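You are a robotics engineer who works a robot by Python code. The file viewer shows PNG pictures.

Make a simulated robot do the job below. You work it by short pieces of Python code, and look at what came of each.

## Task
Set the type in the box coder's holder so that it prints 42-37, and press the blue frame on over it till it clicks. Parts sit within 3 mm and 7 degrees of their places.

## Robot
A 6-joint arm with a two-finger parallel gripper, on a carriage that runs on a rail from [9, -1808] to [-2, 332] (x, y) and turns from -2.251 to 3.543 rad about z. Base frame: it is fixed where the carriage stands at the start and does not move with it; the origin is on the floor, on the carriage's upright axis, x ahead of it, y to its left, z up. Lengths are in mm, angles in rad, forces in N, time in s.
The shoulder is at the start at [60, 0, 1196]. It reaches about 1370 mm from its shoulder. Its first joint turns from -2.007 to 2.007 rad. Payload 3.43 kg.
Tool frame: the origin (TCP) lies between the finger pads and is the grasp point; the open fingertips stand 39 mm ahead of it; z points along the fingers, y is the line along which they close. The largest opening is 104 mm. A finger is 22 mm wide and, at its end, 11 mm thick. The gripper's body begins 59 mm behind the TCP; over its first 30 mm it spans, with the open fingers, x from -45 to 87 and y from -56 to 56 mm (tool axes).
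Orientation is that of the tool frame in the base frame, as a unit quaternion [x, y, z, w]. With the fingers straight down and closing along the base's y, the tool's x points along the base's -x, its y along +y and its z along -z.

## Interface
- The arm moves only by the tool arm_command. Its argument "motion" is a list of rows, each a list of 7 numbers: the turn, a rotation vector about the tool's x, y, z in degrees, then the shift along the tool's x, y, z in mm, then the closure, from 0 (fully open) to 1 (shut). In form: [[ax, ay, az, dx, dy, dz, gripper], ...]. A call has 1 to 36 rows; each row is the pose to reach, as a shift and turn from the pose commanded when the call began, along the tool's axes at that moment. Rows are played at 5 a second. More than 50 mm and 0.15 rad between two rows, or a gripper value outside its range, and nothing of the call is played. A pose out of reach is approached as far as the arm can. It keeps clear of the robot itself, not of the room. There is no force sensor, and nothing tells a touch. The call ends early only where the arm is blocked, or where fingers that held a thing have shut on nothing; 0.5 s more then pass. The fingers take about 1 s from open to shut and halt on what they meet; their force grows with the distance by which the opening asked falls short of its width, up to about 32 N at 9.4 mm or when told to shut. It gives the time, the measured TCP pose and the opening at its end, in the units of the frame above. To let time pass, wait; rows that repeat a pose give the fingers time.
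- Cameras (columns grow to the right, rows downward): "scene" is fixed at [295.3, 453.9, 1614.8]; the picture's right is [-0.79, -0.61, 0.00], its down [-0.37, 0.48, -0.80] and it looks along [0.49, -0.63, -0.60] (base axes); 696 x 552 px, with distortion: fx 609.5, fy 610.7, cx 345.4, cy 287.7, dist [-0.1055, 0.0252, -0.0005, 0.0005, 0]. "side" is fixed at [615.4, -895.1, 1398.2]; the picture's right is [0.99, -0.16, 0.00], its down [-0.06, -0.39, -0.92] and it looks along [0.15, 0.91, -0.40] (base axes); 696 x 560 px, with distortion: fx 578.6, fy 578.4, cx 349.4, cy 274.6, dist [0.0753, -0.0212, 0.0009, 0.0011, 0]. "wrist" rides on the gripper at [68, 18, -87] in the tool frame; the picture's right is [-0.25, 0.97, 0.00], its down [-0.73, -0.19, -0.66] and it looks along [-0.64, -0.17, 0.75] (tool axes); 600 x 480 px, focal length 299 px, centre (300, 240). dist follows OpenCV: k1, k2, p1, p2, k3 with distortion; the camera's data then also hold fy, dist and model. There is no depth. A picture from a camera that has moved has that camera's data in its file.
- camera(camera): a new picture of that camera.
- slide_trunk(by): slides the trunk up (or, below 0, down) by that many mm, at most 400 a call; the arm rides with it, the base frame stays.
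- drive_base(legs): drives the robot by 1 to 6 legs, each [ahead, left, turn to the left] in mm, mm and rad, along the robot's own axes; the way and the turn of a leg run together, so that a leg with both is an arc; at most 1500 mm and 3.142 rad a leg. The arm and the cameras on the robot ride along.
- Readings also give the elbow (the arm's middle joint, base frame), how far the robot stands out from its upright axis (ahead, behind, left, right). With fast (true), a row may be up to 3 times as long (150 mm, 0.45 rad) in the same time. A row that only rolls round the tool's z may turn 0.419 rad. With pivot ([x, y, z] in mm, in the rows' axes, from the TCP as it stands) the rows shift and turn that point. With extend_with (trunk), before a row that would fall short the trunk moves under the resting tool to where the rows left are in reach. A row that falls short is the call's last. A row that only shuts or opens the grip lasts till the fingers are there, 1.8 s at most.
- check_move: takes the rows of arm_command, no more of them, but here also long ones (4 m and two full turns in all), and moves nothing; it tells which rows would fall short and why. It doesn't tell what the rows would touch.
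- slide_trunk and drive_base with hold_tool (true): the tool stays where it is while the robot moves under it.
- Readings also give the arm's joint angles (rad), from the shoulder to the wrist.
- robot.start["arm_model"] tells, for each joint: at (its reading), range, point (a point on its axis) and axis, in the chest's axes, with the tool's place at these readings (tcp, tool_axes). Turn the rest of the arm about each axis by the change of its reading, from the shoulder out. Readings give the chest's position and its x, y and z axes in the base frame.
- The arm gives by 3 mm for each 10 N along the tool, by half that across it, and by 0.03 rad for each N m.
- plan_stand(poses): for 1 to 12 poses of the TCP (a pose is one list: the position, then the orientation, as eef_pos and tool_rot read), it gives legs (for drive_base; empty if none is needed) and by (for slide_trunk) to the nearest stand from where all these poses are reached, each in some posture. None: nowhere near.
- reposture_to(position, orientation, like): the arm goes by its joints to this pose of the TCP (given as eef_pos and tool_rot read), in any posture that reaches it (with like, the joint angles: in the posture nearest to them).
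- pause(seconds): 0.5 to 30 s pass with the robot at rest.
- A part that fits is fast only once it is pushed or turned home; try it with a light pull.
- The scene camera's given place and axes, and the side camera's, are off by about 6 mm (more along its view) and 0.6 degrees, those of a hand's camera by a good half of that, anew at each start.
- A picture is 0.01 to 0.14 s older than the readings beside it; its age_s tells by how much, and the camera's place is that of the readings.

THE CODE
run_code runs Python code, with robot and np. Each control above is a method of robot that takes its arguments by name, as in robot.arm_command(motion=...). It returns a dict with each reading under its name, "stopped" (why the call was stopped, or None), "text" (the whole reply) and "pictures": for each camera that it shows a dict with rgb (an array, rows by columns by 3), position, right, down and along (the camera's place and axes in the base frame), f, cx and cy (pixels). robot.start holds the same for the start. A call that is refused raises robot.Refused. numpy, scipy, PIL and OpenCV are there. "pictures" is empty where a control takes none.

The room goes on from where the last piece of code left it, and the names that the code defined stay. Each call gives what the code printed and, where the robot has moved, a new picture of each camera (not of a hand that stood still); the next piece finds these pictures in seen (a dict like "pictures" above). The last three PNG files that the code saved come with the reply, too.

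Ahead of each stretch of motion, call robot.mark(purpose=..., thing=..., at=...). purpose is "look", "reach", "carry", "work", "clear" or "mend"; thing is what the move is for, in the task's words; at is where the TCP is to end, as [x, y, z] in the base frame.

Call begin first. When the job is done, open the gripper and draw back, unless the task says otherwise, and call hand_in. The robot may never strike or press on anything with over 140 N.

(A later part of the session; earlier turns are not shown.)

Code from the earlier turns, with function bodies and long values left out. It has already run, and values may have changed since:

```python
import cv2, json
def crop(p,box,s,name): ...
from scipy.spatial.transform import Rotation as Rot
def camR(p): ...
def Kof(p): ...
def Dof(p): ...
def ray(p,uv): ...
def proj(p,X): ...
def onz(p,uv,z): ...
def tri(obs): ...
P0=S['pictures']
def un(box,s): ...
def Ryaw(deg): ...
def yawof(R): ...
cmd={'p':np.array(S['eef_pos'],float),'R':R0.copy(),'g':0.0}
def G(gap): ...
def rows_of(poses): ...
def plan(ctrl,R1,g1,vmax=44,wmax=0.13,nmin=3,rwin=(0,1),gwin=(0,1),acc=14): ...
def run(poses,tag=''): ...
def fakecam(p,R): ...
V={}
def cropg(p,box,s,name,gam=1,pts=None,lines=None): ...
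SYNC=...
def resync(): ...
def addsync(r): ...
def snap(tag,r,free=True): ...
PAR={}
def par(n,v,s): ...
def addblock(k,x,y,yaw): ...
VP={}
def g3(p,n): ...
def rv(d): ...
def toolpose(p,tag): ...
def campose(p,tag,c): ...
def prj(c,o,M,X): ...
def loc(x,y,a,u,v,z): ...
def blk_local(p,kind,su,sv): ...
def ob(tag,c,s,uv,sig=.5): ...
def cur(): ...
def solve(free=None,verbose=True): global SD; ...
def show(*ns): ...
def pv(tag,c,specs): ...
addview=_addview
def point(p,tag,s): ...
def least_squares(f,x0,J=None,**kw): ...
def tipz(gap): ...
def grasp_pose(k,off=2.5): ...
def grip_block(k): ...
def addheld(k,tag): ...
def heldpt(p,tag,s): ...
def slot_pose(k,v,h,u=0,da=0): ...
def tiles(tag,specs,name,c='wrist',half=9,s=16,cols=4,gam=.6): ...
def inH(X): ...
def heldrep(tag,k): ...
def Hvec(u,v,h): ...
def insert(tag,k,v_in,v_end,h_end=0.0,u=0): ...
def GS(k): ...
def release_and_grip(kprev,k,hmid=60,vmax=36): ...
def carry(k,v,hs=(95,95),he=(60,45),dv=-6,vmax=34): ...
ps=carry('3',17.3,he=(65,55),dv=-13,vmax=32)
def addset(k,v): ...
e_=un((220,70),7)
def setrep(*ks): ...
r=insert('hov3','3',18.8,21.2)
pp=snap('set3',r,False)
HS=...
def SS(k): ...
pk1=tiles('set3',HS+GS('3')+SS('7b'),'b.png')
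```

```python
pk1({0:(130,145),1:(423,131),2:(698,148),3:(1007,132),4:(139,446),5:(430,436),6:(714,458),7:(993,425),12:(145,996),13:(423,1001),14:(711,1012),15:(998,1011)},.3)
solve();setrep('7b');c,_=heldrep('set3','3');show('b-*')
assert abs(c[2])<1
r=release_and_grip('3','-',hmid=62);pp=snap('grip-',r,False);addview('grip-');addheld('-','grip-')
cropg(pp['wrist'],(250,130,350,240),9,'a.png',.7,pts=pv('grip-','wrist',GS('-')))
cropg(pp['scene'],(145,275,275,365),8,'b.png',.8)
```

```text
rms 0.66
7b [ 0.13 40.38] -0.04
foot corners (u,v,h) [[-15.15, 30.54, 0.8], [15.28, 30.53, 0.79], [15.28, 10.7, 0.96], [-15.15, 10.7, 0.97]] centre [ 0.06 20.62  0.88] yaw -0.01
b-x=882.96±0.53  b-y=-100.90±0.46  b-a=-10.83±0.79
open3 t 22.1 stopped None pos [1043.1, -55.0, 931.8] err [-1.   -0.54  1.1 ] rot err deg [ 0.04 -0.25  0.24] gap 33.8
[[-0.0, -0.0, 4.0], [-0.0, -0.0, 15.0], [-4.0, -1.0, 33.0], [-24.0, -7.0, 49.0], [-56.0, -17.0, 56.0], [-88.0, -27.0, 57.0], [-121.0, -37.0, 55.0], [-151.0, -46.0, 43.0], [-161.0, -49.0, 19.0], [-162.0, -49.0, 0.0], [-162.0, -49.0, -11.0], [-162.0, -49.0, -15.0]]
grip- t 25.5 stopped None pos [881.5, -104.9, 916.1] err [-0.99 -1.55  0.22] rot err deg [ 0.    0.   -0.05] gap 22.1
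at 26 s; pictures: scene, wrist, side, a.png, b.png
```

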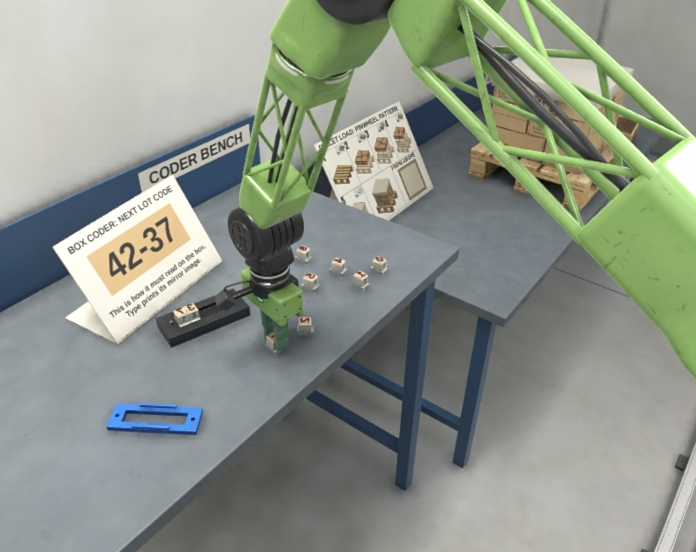

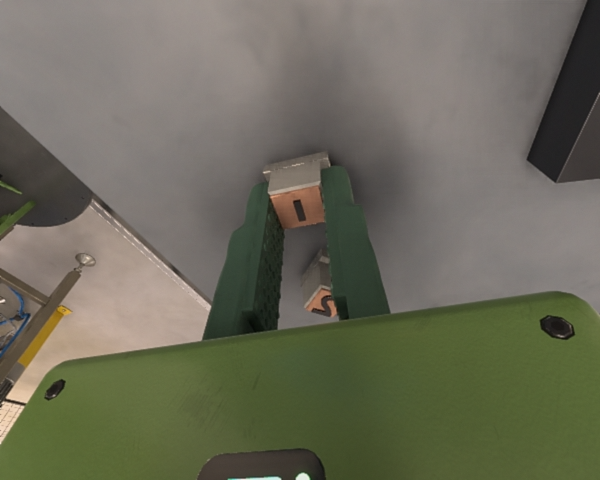

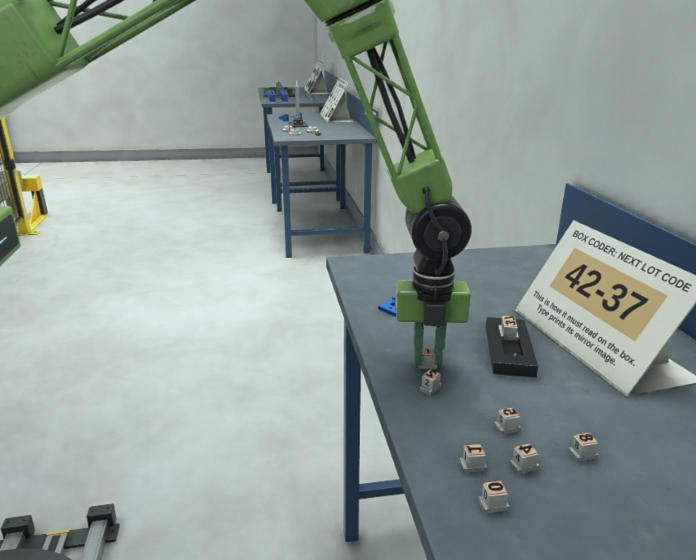

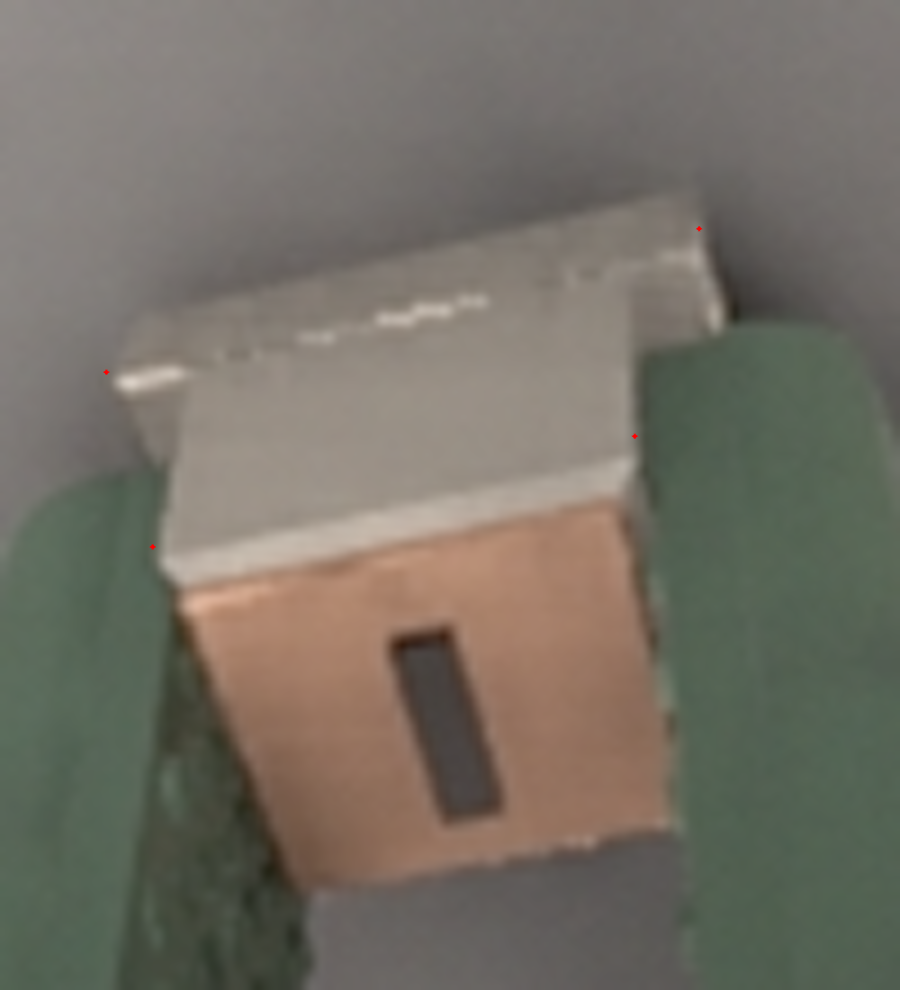

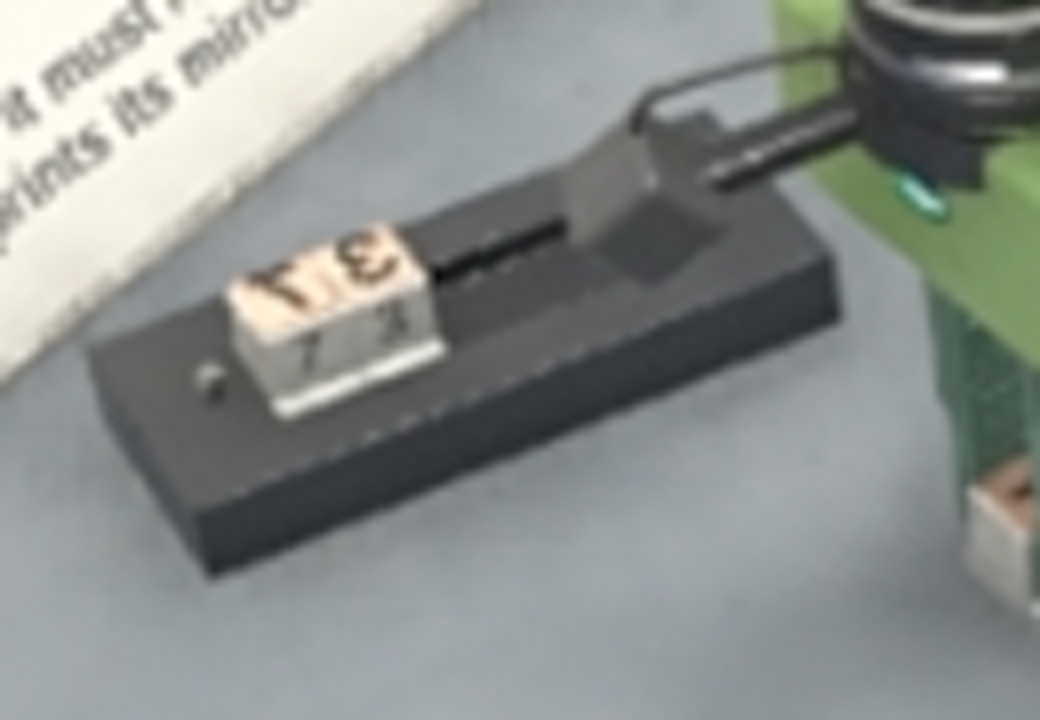

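```python
e_=un((250,130),9)
for s,u in zip(GS('-'),[(158,560),(638,452),(112,381),(702,247)]): ob('grip-','wrist',s,e_(*u),.4)
solve();show('g-*');resync()
ps=carry('-',-2.0,hs=(75,70),he=(40,35),dv=-5,vmax=34)
r=run(ps,'hov-');pp=snap('hov-',r);addview('hov-');addset('7c',40.4);addset('3c',20.6)
HS=[('H','pk',-1,1),('H','pk',1,1),('H','pk',-1,-1),('H','pk',1,-1),('H','pf',-1,-1),('H','top',-1,-1),('H','pin',0,1),('H','pin',0,-1)]
cropg(pp['wrist'],(220,40,380,240),6,'a.png',.6)
pk1=tiles('hov-',HS+GS('-')+SS('7c')[:2]+[('S','3c','fl',1,-1),('G','-','bot',1,1)],'b.png')
```

```text
rms 0.66
g-_t0=3.43±0.35  g-_t1=0.01±0.15  g-_t2=35.42±0.65  g-_r0=-0.09±0.25  g-_r1=-0.00±0.43  g-_r2=0.18±0.25
resync [-0.05  0.01  0.03] [-0.09 -0.14  0.01] res [[0.7, -0.1, -0.6], [0.2, 0.8, -0.3], [-0.1, -0.2, 0.4], [-0.5, -0.4, 0.5], [-0.3, -0.1, -0.0]]
[[-139.0, -73.0, -10.0], [-139.0, -73.0, 1.0], [-137.0, -72.0, 20.0], [-122.0, -65.0, 41.0], [-93.0, -52.0, 48.0], [-63.0, -38.0, 49.0], [-34.0, -24.0, 46.0], [-11.0, -11.0, 39.0], [-1.0, -4.0, 25.0], [-0.0, -2.0, 14.0], [0.0, -2.0, 10.0]]
hov- t 28.0 stopped None pos [1034.6, -77.0, 940.0] err [-1.61  0.44 -0.18] rot err deg [ 0.   -0.   -0.13] gap 22.1
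at 28 s; pictures: scene, wrist, side, a.png, b.png
```

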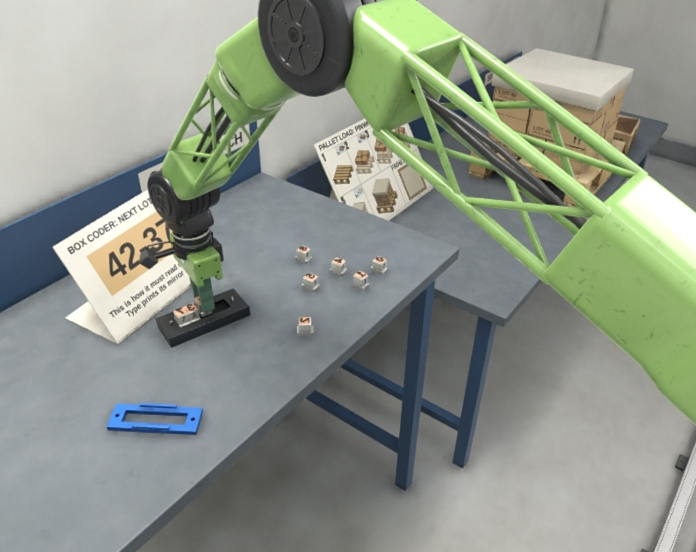

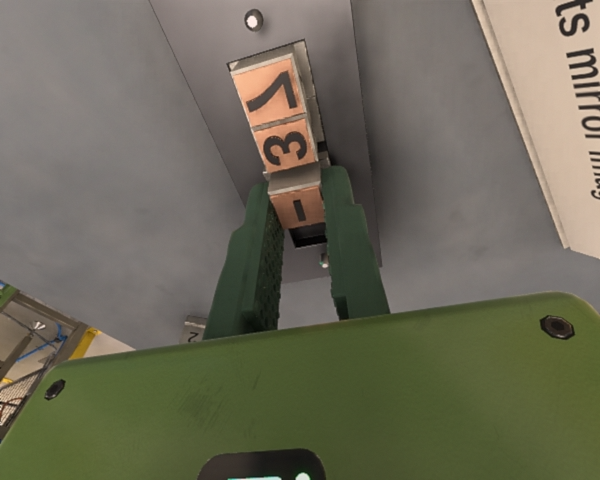

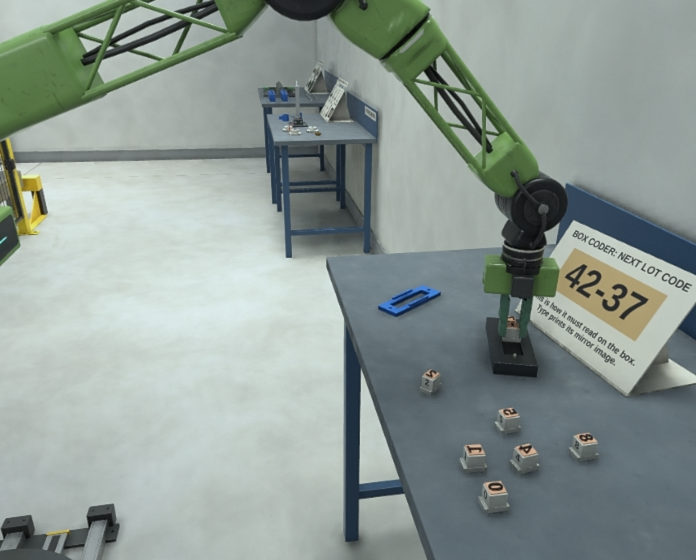

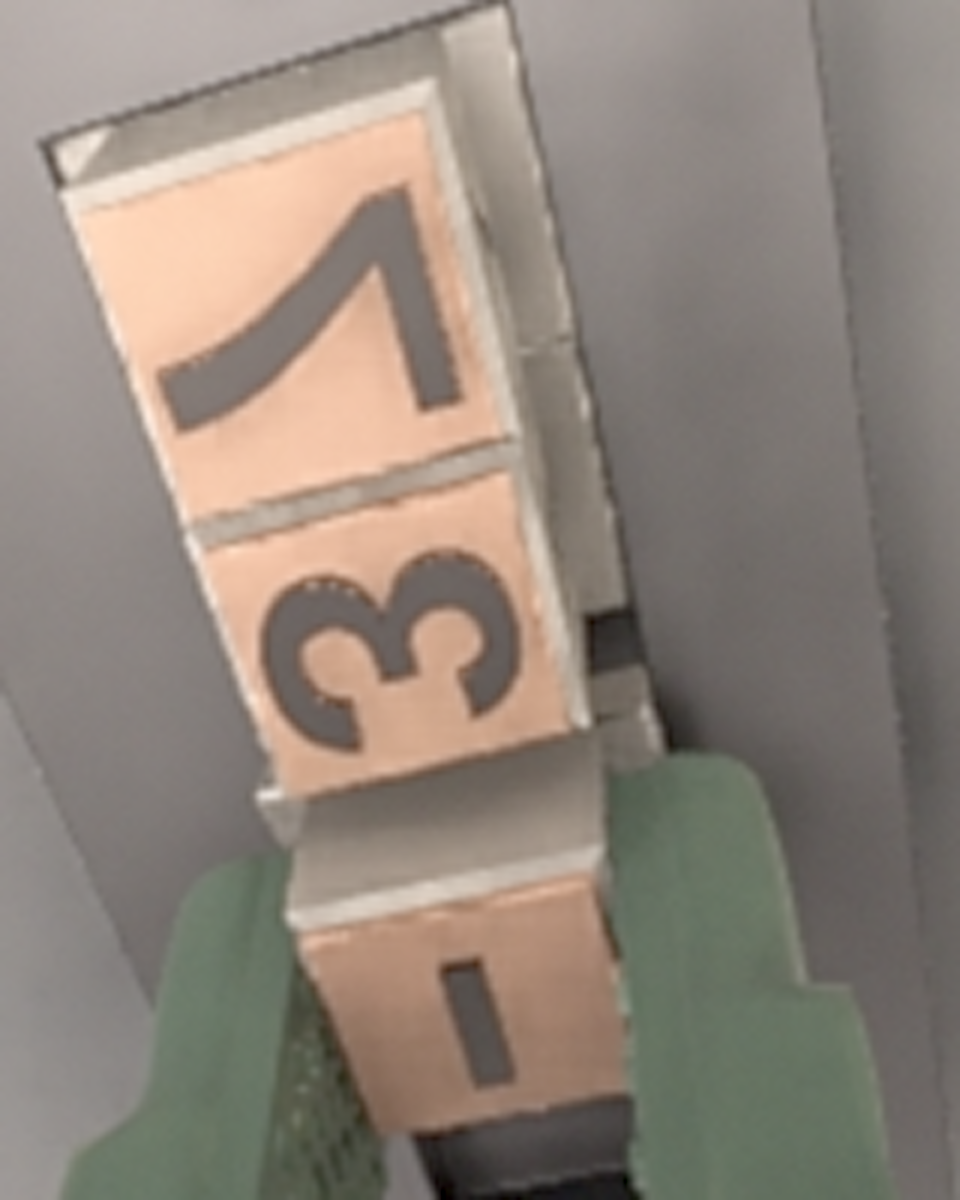

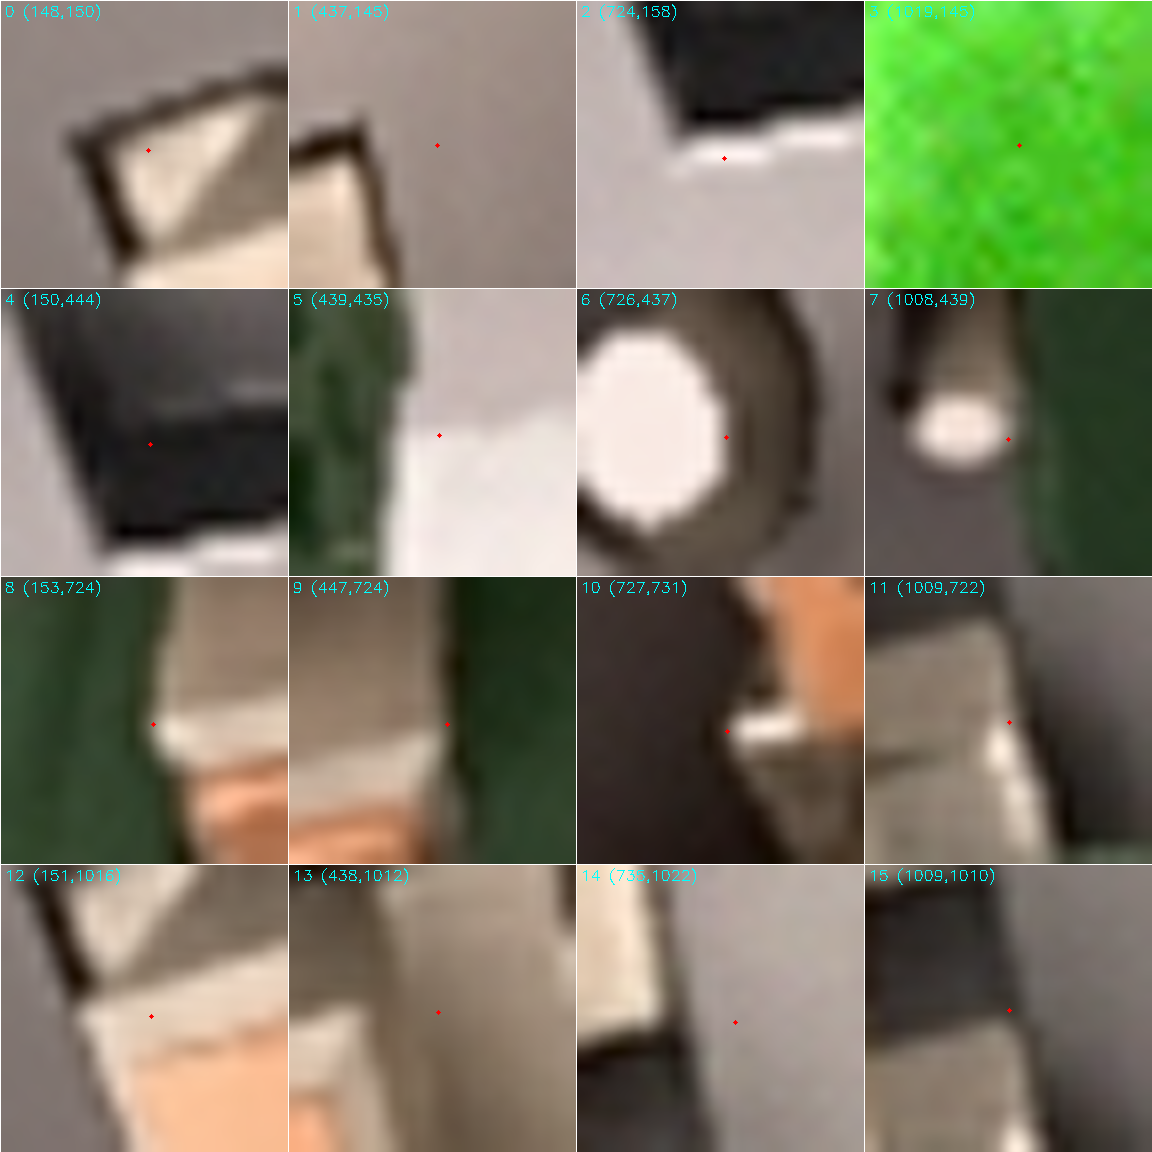

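```python
pk1({0:(66,134),1:(366,118),2:(680,145),4:(107,430),6:(643,430),7:(960,432),8:(151,721),9:(446,724),10:(725,728),11:(1011,724),12:(76,1003),13:(364,1005),14:(668,1027),15:(1011,1016)},.3)
for n in PAR:
    if n.split('_')[0] in VP and n[-2] in 'tr' and n[-3]=='_': PAR[n][2]=.6 if n[-2]=='t' else .17
_av=addview
def addview(tag):
    _av(tag)
    for j in range(3): PAR[f'{tag}_t{j}'][2]=.6;PAR[f'{tag}_r{j}'][2]=.17
for j in range(3): PAR[f'hov-_t{j}'][2]=1.2
solve();setrep('7c','3c');heldrep('hov-','-');show('hov-*','g-*')
def shift(c,box,pics,ref=None):
    x0,y0,x1,y1=box;g=lambda im:cv2.cvtColor(im[y0:y1,x0:x1],cv2.COLOR_RGB2GRAY).astype(np.float32)
    cc,M=cv2.findTransformECC(g((ref or P0)[c]['rgb']),g(pics[c]['rgb']),np.eye(2,3,dtype=np.float32),cv2.MOTION_TRANSLATION);return round(cc,3),M[:,2]
print(shift('side',(484,352,516,380),pp),shift('scene',(160,330,200,352),pp),shift('scene',(228,298,247,322),pp))
```

```text
rms 0.65
7c [ 0.11 40.15] -0.34
3c [-0.32 20.07] -0.01
foot corners (u,v,h) [[-15.27, 7.07, 9.81], [15.14, 6.89, 9.87], [15.02, -12.93, 9.98], [-15.38, -12.76, 9.91]] centre [-0.12 -2.93  9.89] yaw -0.33
g-_t0=3.36±0.31  g-_t1=-0.02±0.12  g-_t2=35.39±0.64  g-_r0=-0.14±0.20  g-_r1=-0.15±0.31  g-_r2=0.31±0.20  hov-_t0=1.25±0.26  hov-_r0=-0.14±0.15  hov-_t1=-1.08±0.26  hov-_r1=0.06±0.16  hov-_t2=0.05±0.35  hov-_r2=-0.03±0.08  hov-_g=0.00±0.30
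(0.944, array([-0.3 , -0.17], dtype=float32)) (0.995, array([ 0.15, -0.04], dtype=float32)) (0.916, array([0.07, 0.34], dtype=float32))
at 28 s; pictures: none, as the robot has not moved
```

```python
r=insert('hov-','-',-1.2,1.1,h_end=-.3);pp=snap('set-',r,False);addview('set-');addset('7d',40.4);addset('3d',20.5)
HS=[('H','pk',-1,1),('H','pk',1,1),('H','pk',-1,-1),('H','top',1,-1),('H','pf',-1,-1),('H','top',-1,-1),('H','pin',0,1),('H','pin',0,-1)]
cropg(pp['wrist'],(220,40,380,240),6,'a.png',.6)
pk1=tiles('set-',HS+SS('7d')[:2]+[('S','3d','fl',1,1),('G','-','fl',1,1)],'b.png')
```

```text
foot corners (u,v,h) [[-15.27, 7.07, 9.81], [15.14, 6.89, 9.87], [15.02, -12.93, 9.98], [-15.38, -12.76, 9.91]] centre [-0.12 -2.93  9.89] yaw -0.33
set- t 29.5 stopped None pos [1037.8, -73.1, 930.6] err [0.26 0.53 0.61] rot err deg [-0.16  0.02 -0.05] gap 22.1
at 30 s; pictures: scene, wrist, side, a.png, b.png
```

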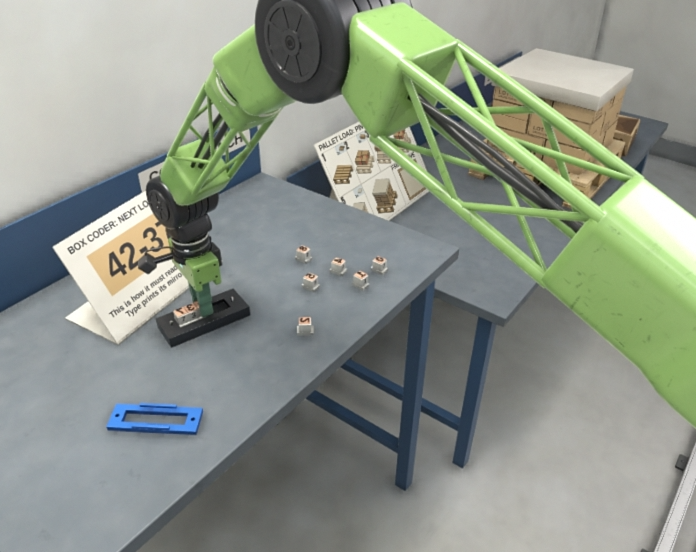

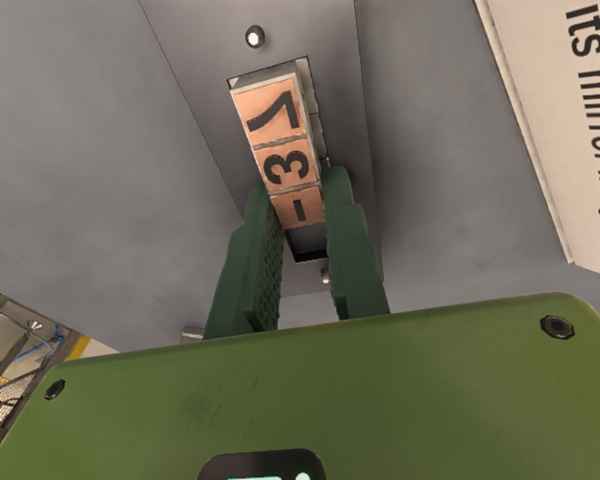

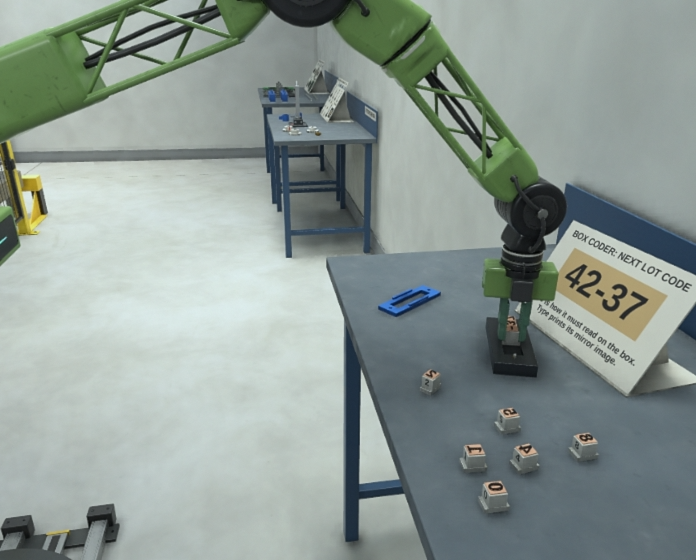

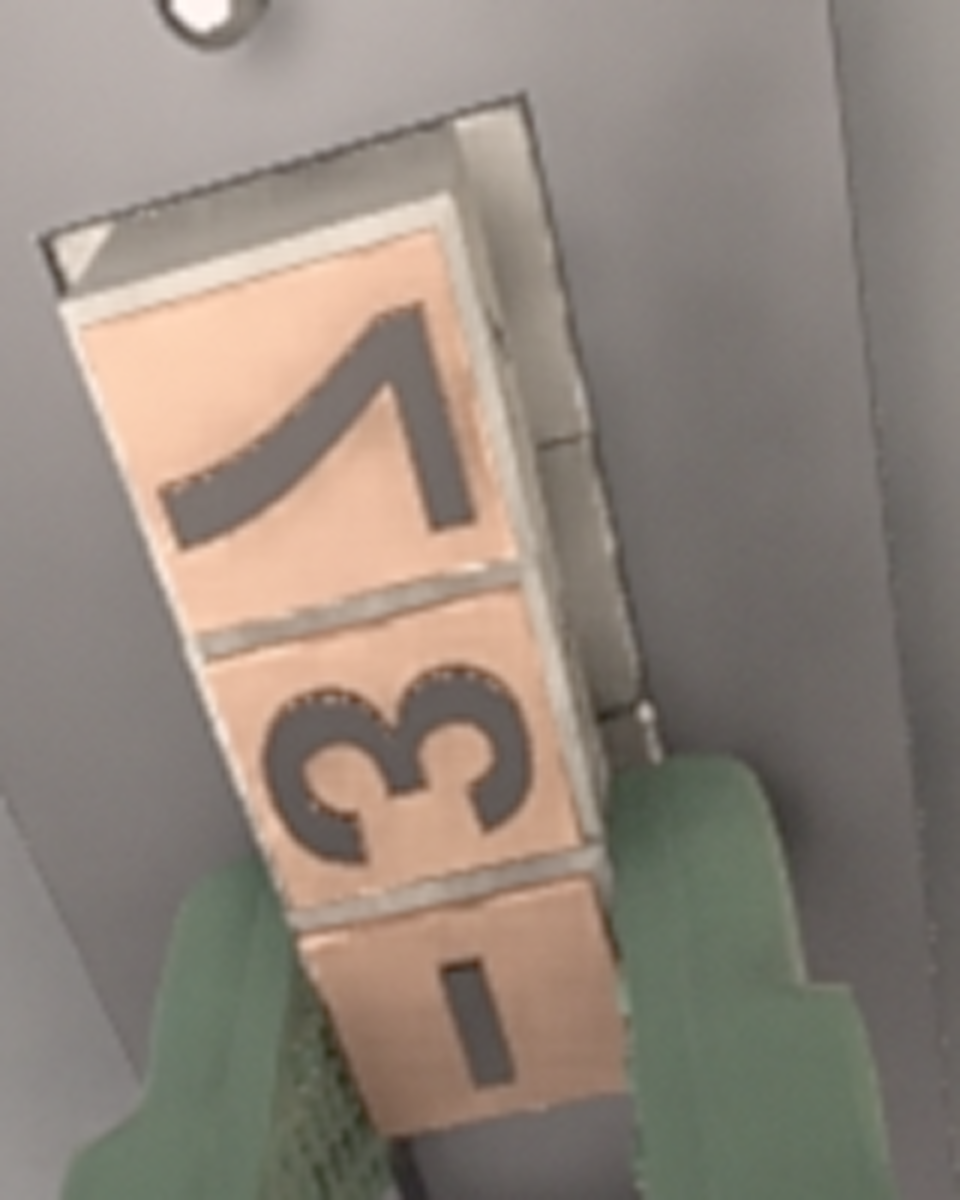

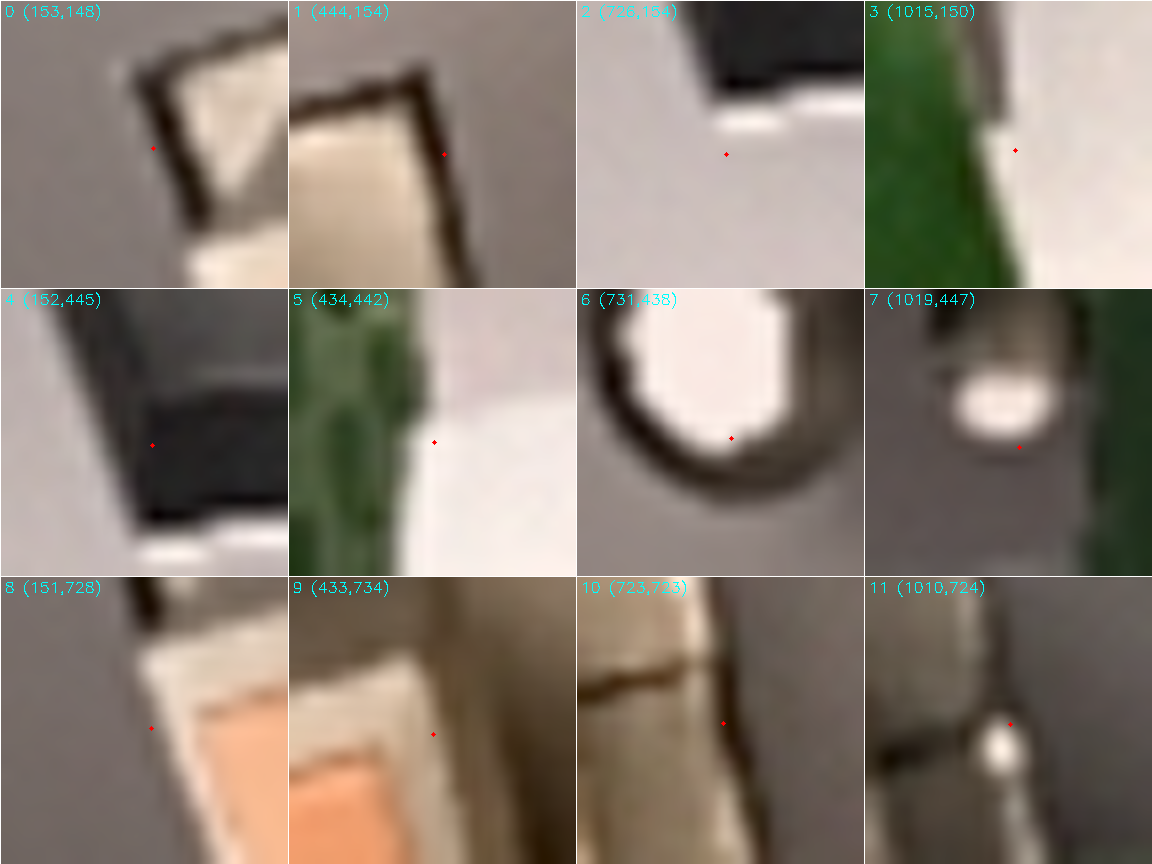

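```python
pk1({0:(132,73),1:(427,66),2:(711,108),3:(1005,120),4:(148,402),6:(709,364),7:(1004,405),8:(137,652),9:(418,654),10:(706,666),11:(1011,724)},.3)
for j in range(3): PAR[f'set-_t{j}'][2]=1.2
solve();setrep('7d','3d');heldrep('set-','-');show('set-*','bw','PL','PW','fd')
for t in('in1','pre7','hov7','hov3','hov-'): print(t,toolpose(cur(),t)[0]-SYNC[V[t][2]][0],np.degrees(Rot.from_matrix(toolpose(cur(),t)[1]@SYNC[V[t][2]][1].T).as_rotvec()))
print('now',toolpose(cur(),'set-')[0]-cmd['p'])
```

```text
rms 0.66
  out ('hov7', 'wrist', ('H', 'pk', -1, -1)) [0.19 0.75]
7d [ 0.17 40.24] 0.11
3d [-0.09 20.28] 0.01
foot corners (u,v,h) [[-14.96, 10.88, 1.25], [15.46, 10.94, 1.22], [15.5, -8.9, 1.32], [-14.92, -8.96, 1.34]] centre [0.27 0.99 1.28] yaw 0.12
PL=100.88±0.24  PW=31.19±0.10  bw=19.83±0.09  fd=30.41±0.10  set-_t0=-0.27±0.25  set-_r0=0.04±0.13  set-_t1=-1.34±0.24  set-_r1=0.14±0.16  set-_t2=0.77±0.32  set-_r2=0.02±0.08  set-_g=0.00±0.30
in1 [0.23 0.57 0.52] [0.25 0.04 0.07]
pre7 [-0.01  0.74 -0.15] [ 0.1   0.15 -0.06]
hov7 [-0.18 -0.37  0.38] [ 0.17 -0.11 -0.13]
hov3 [-0.54 -0.17  0.16] [-0.2   0.15  0.06]
hov- [-0.35 -0.6  -0.22] [-0.13  0.06 -0.18]
now [-0.   -0.8   1.38]
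at 30 s; pictures: none, as the robot has not moved
```

```python
show('b2*')
def release_and_grip(kprev,k,hmid=62,vmax=36,rwin=(.22,.8),gap=42):
    c0=cmd['p'].copy();Rp=cmd['R'].copy()
    robot.mark(purpose='clear',thing='type '+kprev,at=c0.round(1).tolist())
    run([(c0,Rp,G(34))],'open'+kprev)
    g,R=grasp_pose(k)
    robot.mark(purpose='reach',thing='type '+k,at=g.round(1).tolist())
    ps=plan([c0+[0,0,hmid],c0+[0,0,hmid],g+[0,0,hmid+15],g+[0,0,hmid+10],g+[0,0,hmid-10],g],R,G(gap),vmax=vmax,acc=8,rwin=rwin,gwin=(.2,.6),wmax=.145)
    print([(*(q[0]-c0).round().tolist(),round(yawof(q[1]))) for q in ps])
    ps+=[(g,R,G(gap)),(g,R,G(13))]
    return run(ps,'grip'+k)
r=release_and_grip('-','2');pp=snap('grip2',r,False);addview('grip2');addheld('2','grip2')
cropg(pp['wrist'],(250,130,350,240),9,'a.png',.7,pts=pv('grip2','wrist',GS('2')))
cropg(pp['scene'],(145,275,275,365),8,'b.png',.8)
```

```text
b2x=868.75±0.57  b2y=-165.49±0.52  b2a=40.56±0.57
open- t 30.1 stopped None pos [1038.9, -73.3, 929.5] err [ 1.36  0.33 -0.49] rot err deg [-0.16  0.02 -0.05] gap 33.7
[(-0.0, -0.0, 3.0, -17), (-0.0, -0.0, 12.0, -17), (-2.0, -1.0, 26.0, -17), (-12.0, -7.0, 43.0, -14), (-33.0, -19.0, 52.0, -8), (-56.0, -31.0, 56.0, -1), (-79.0, -44.0, 58.0, 6), (-102.0, -57.0, 57.0, 15), (-125.0, -70.0, 55.0, 23), (-147.0, -83.0, 49.0, 30), (-164.0, -92.0, 32.0, 36), (-167.0, -94.0, 12.0, 41), (-167.0, -94.0, -2.0, 41), (-167.0, -94.0, -11.0, 41), (-167.0, -94.0, -14.0, 41)]
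grip2 t 34.0 stopped None pos [870.3, -168.3, 916.0] err [-0.08 -0.91  0.13] rot err deg [ 0.1  -0.05 -0.21] gap 22.2
at 34 s; pictures: scene, wrist, side, a.png, b.png
```

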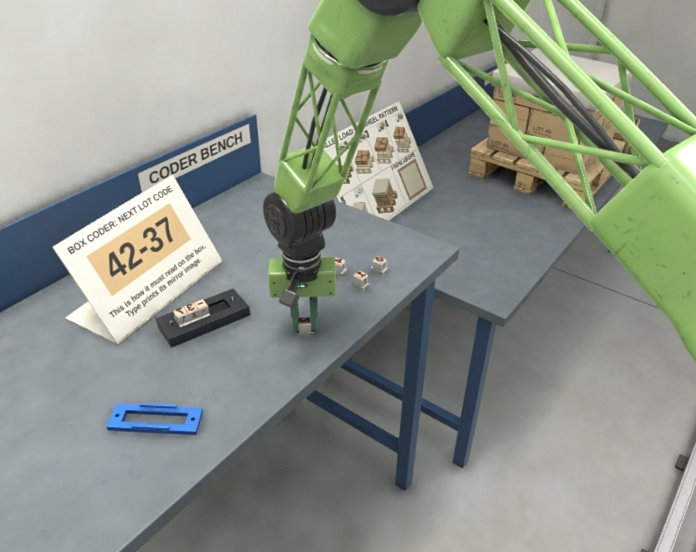

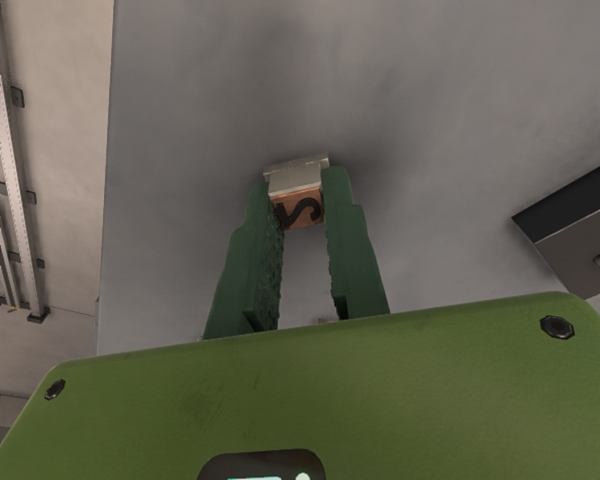

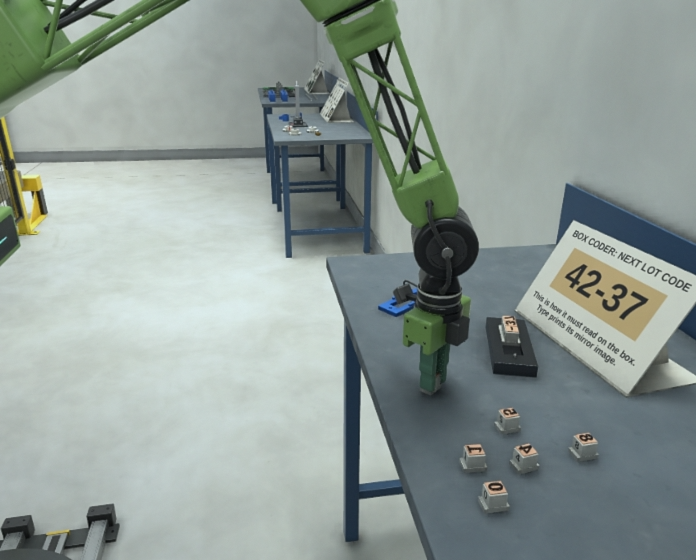

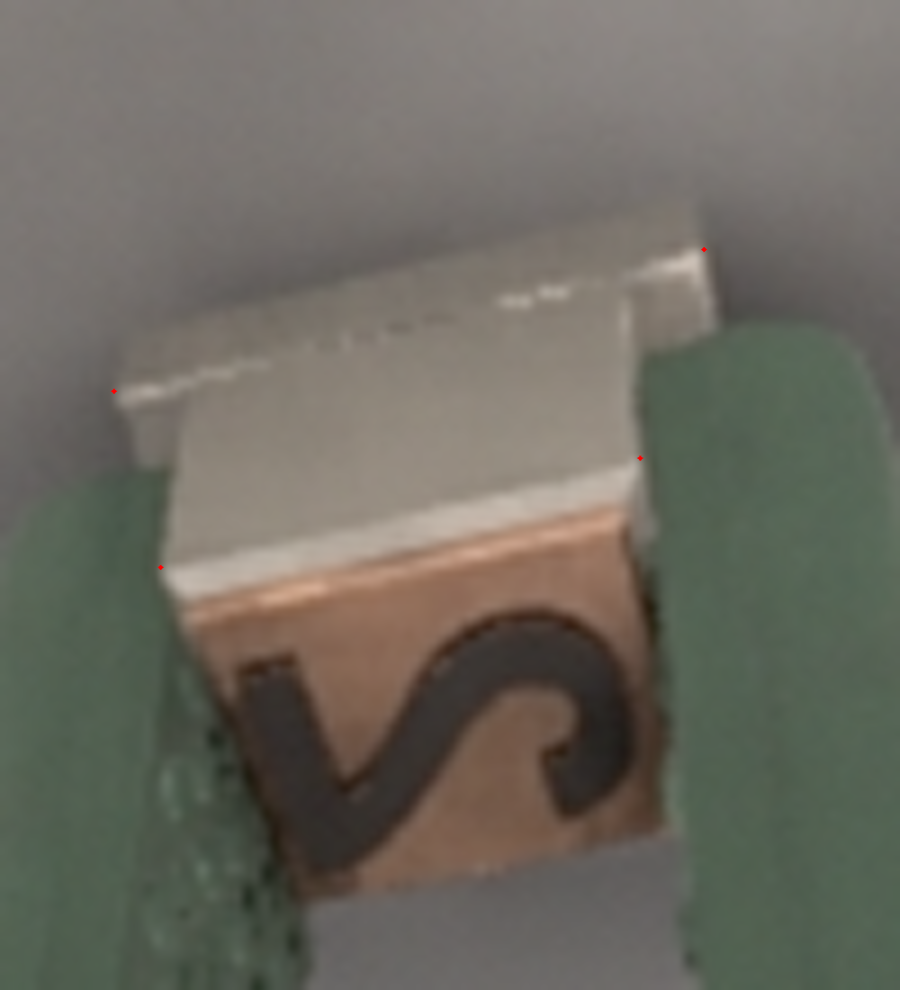

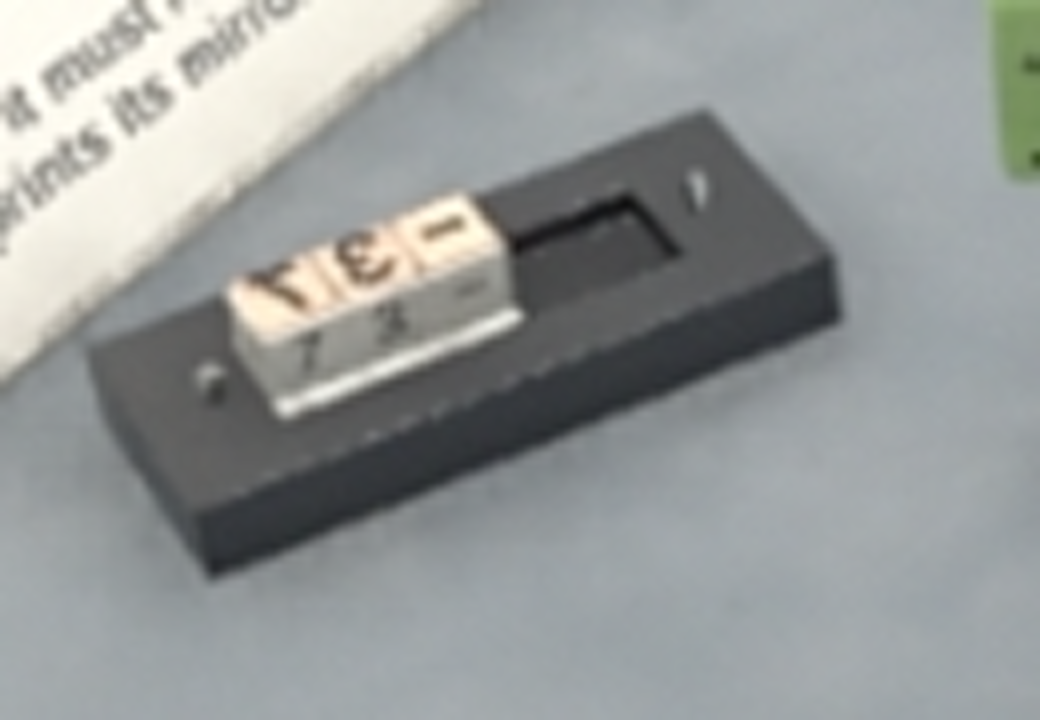

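```python
e_=un((250,130),9)
for s,u in zip(GS('2'),[(160,570),(641,461),(114,392),(703,250)]): ob('grip2','wrist',s,e_(*u),.4)
solve();show('g2*')
def carry(k,v,hs=(95,95),he=(60,45),dv=-6,vmax=34,h=10.0,vfin=None):
    t,R=slot_pose(k,v,h);c0=cmd['p'].copy()
    robot.mark(purpose='carry',thing='type '+k,at=slot_pose(k,v+2 if vfin is None else vfin,0)[0].round(1).tolist())
    ps=plan([c0+[0,0,hs[0]],c0+[0,0,hs[1]],t+Hvec(0,2*dv,he[0]),t+Hvec(0,dv,he[1]),t+Hvec(0,0,20),t],R,cmd['g'],vmax=vmax,acc=8,rwin=(.12,.85),wmax=.145)
    print(np.array([[*inH(q[0]+q[1]@g3(cur(),f'g{k}_t')),yawof(q[1])] for q in ps]).round().tolist())
    return ps
ps=carry('2',-22.0,hs=(75,70),he=(40,35),dv=-5,vmax=34)
r=run(ps,'hov2');pp=snap('hov2',r);addview('hov2');addset('7e',40.3);addset('3e',20.3);addset('-e',.3)
cropg(pp['wrist'],(190,0,380,270),4,'a.png',.6)
pk1=tiles('hov2',HS+GS('2')+[('S','3e','fl',1,1),('S','-e','fl',1,1),('S','-e','fl',1,-1),('G','2','bot',1,1)],'b.png')
```

```text
rms 0.65
  out ('hov7', 'wrist', ('H', 'pk', -1, -1)) [0.19 0.75]
g2_t0=3.09±0.36  g2_t1=0.00±0.15  g2_t2=35.27±0.68  g2_r0=0.00±0.25  g2_r1=0.14±0.43  g2_r2=-0.01±0.25
[[-134.0, -139.0, -10.0, 41.0], [-134.0, -139.0, 0.0, 38.0], [-132.0, -138.0, 18.0, 33.0], [-121.0, -128.0, 39.0, 26.0], [-98.0, -110.0, 47.0, 18.0], [-74.0, -90.0, 49.0, 10.0], [-50.0, -70.0, 48.0, 2.0], [-26.0, -49.0, 44.0, -6.0], [-8.0, -33.0, 37.0, -12.0], [-1.0, -23.0, 24.0, -17.0], [-0.0, -22.0, 14.0, -17.0], [0.0, -22.0, 10.0, -17.0]]
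hov2 t 36.9 stopped None pos [1030.3, -95.5, 940.4] err [0.01 0.56 0.45] rot err deg [ 0.23  0.46 -0.12] gap 22.2
Traceback (most recent call last):
  File "code33", line 14, in <module>
    pk1=tiles('hov2',HS+GS('2')+[('S','3e','fl',1,1),('S','-e','fl',1,1),('S','-e','fl',1,-1),('G','2','bot',1,1)],'b.png')
  File "code18", line 9, in tiles
    t=cv2.resize(pad[y0+60:y0+60+2*half,x0+60:x0+60+2*half].astype(np.float32),None,fx=s,fy=s,interpolation=cv2.INTER_CUBIC)
cv2.error: OpenCV(4.12.0) /io/opencv/modules/imgproc/src/resize.cpp:4208: error: (-215:Assertion failed) !ssize.empty() in function 'resize'
at 37 s; pictures: scene, wrist, side, a.png
```

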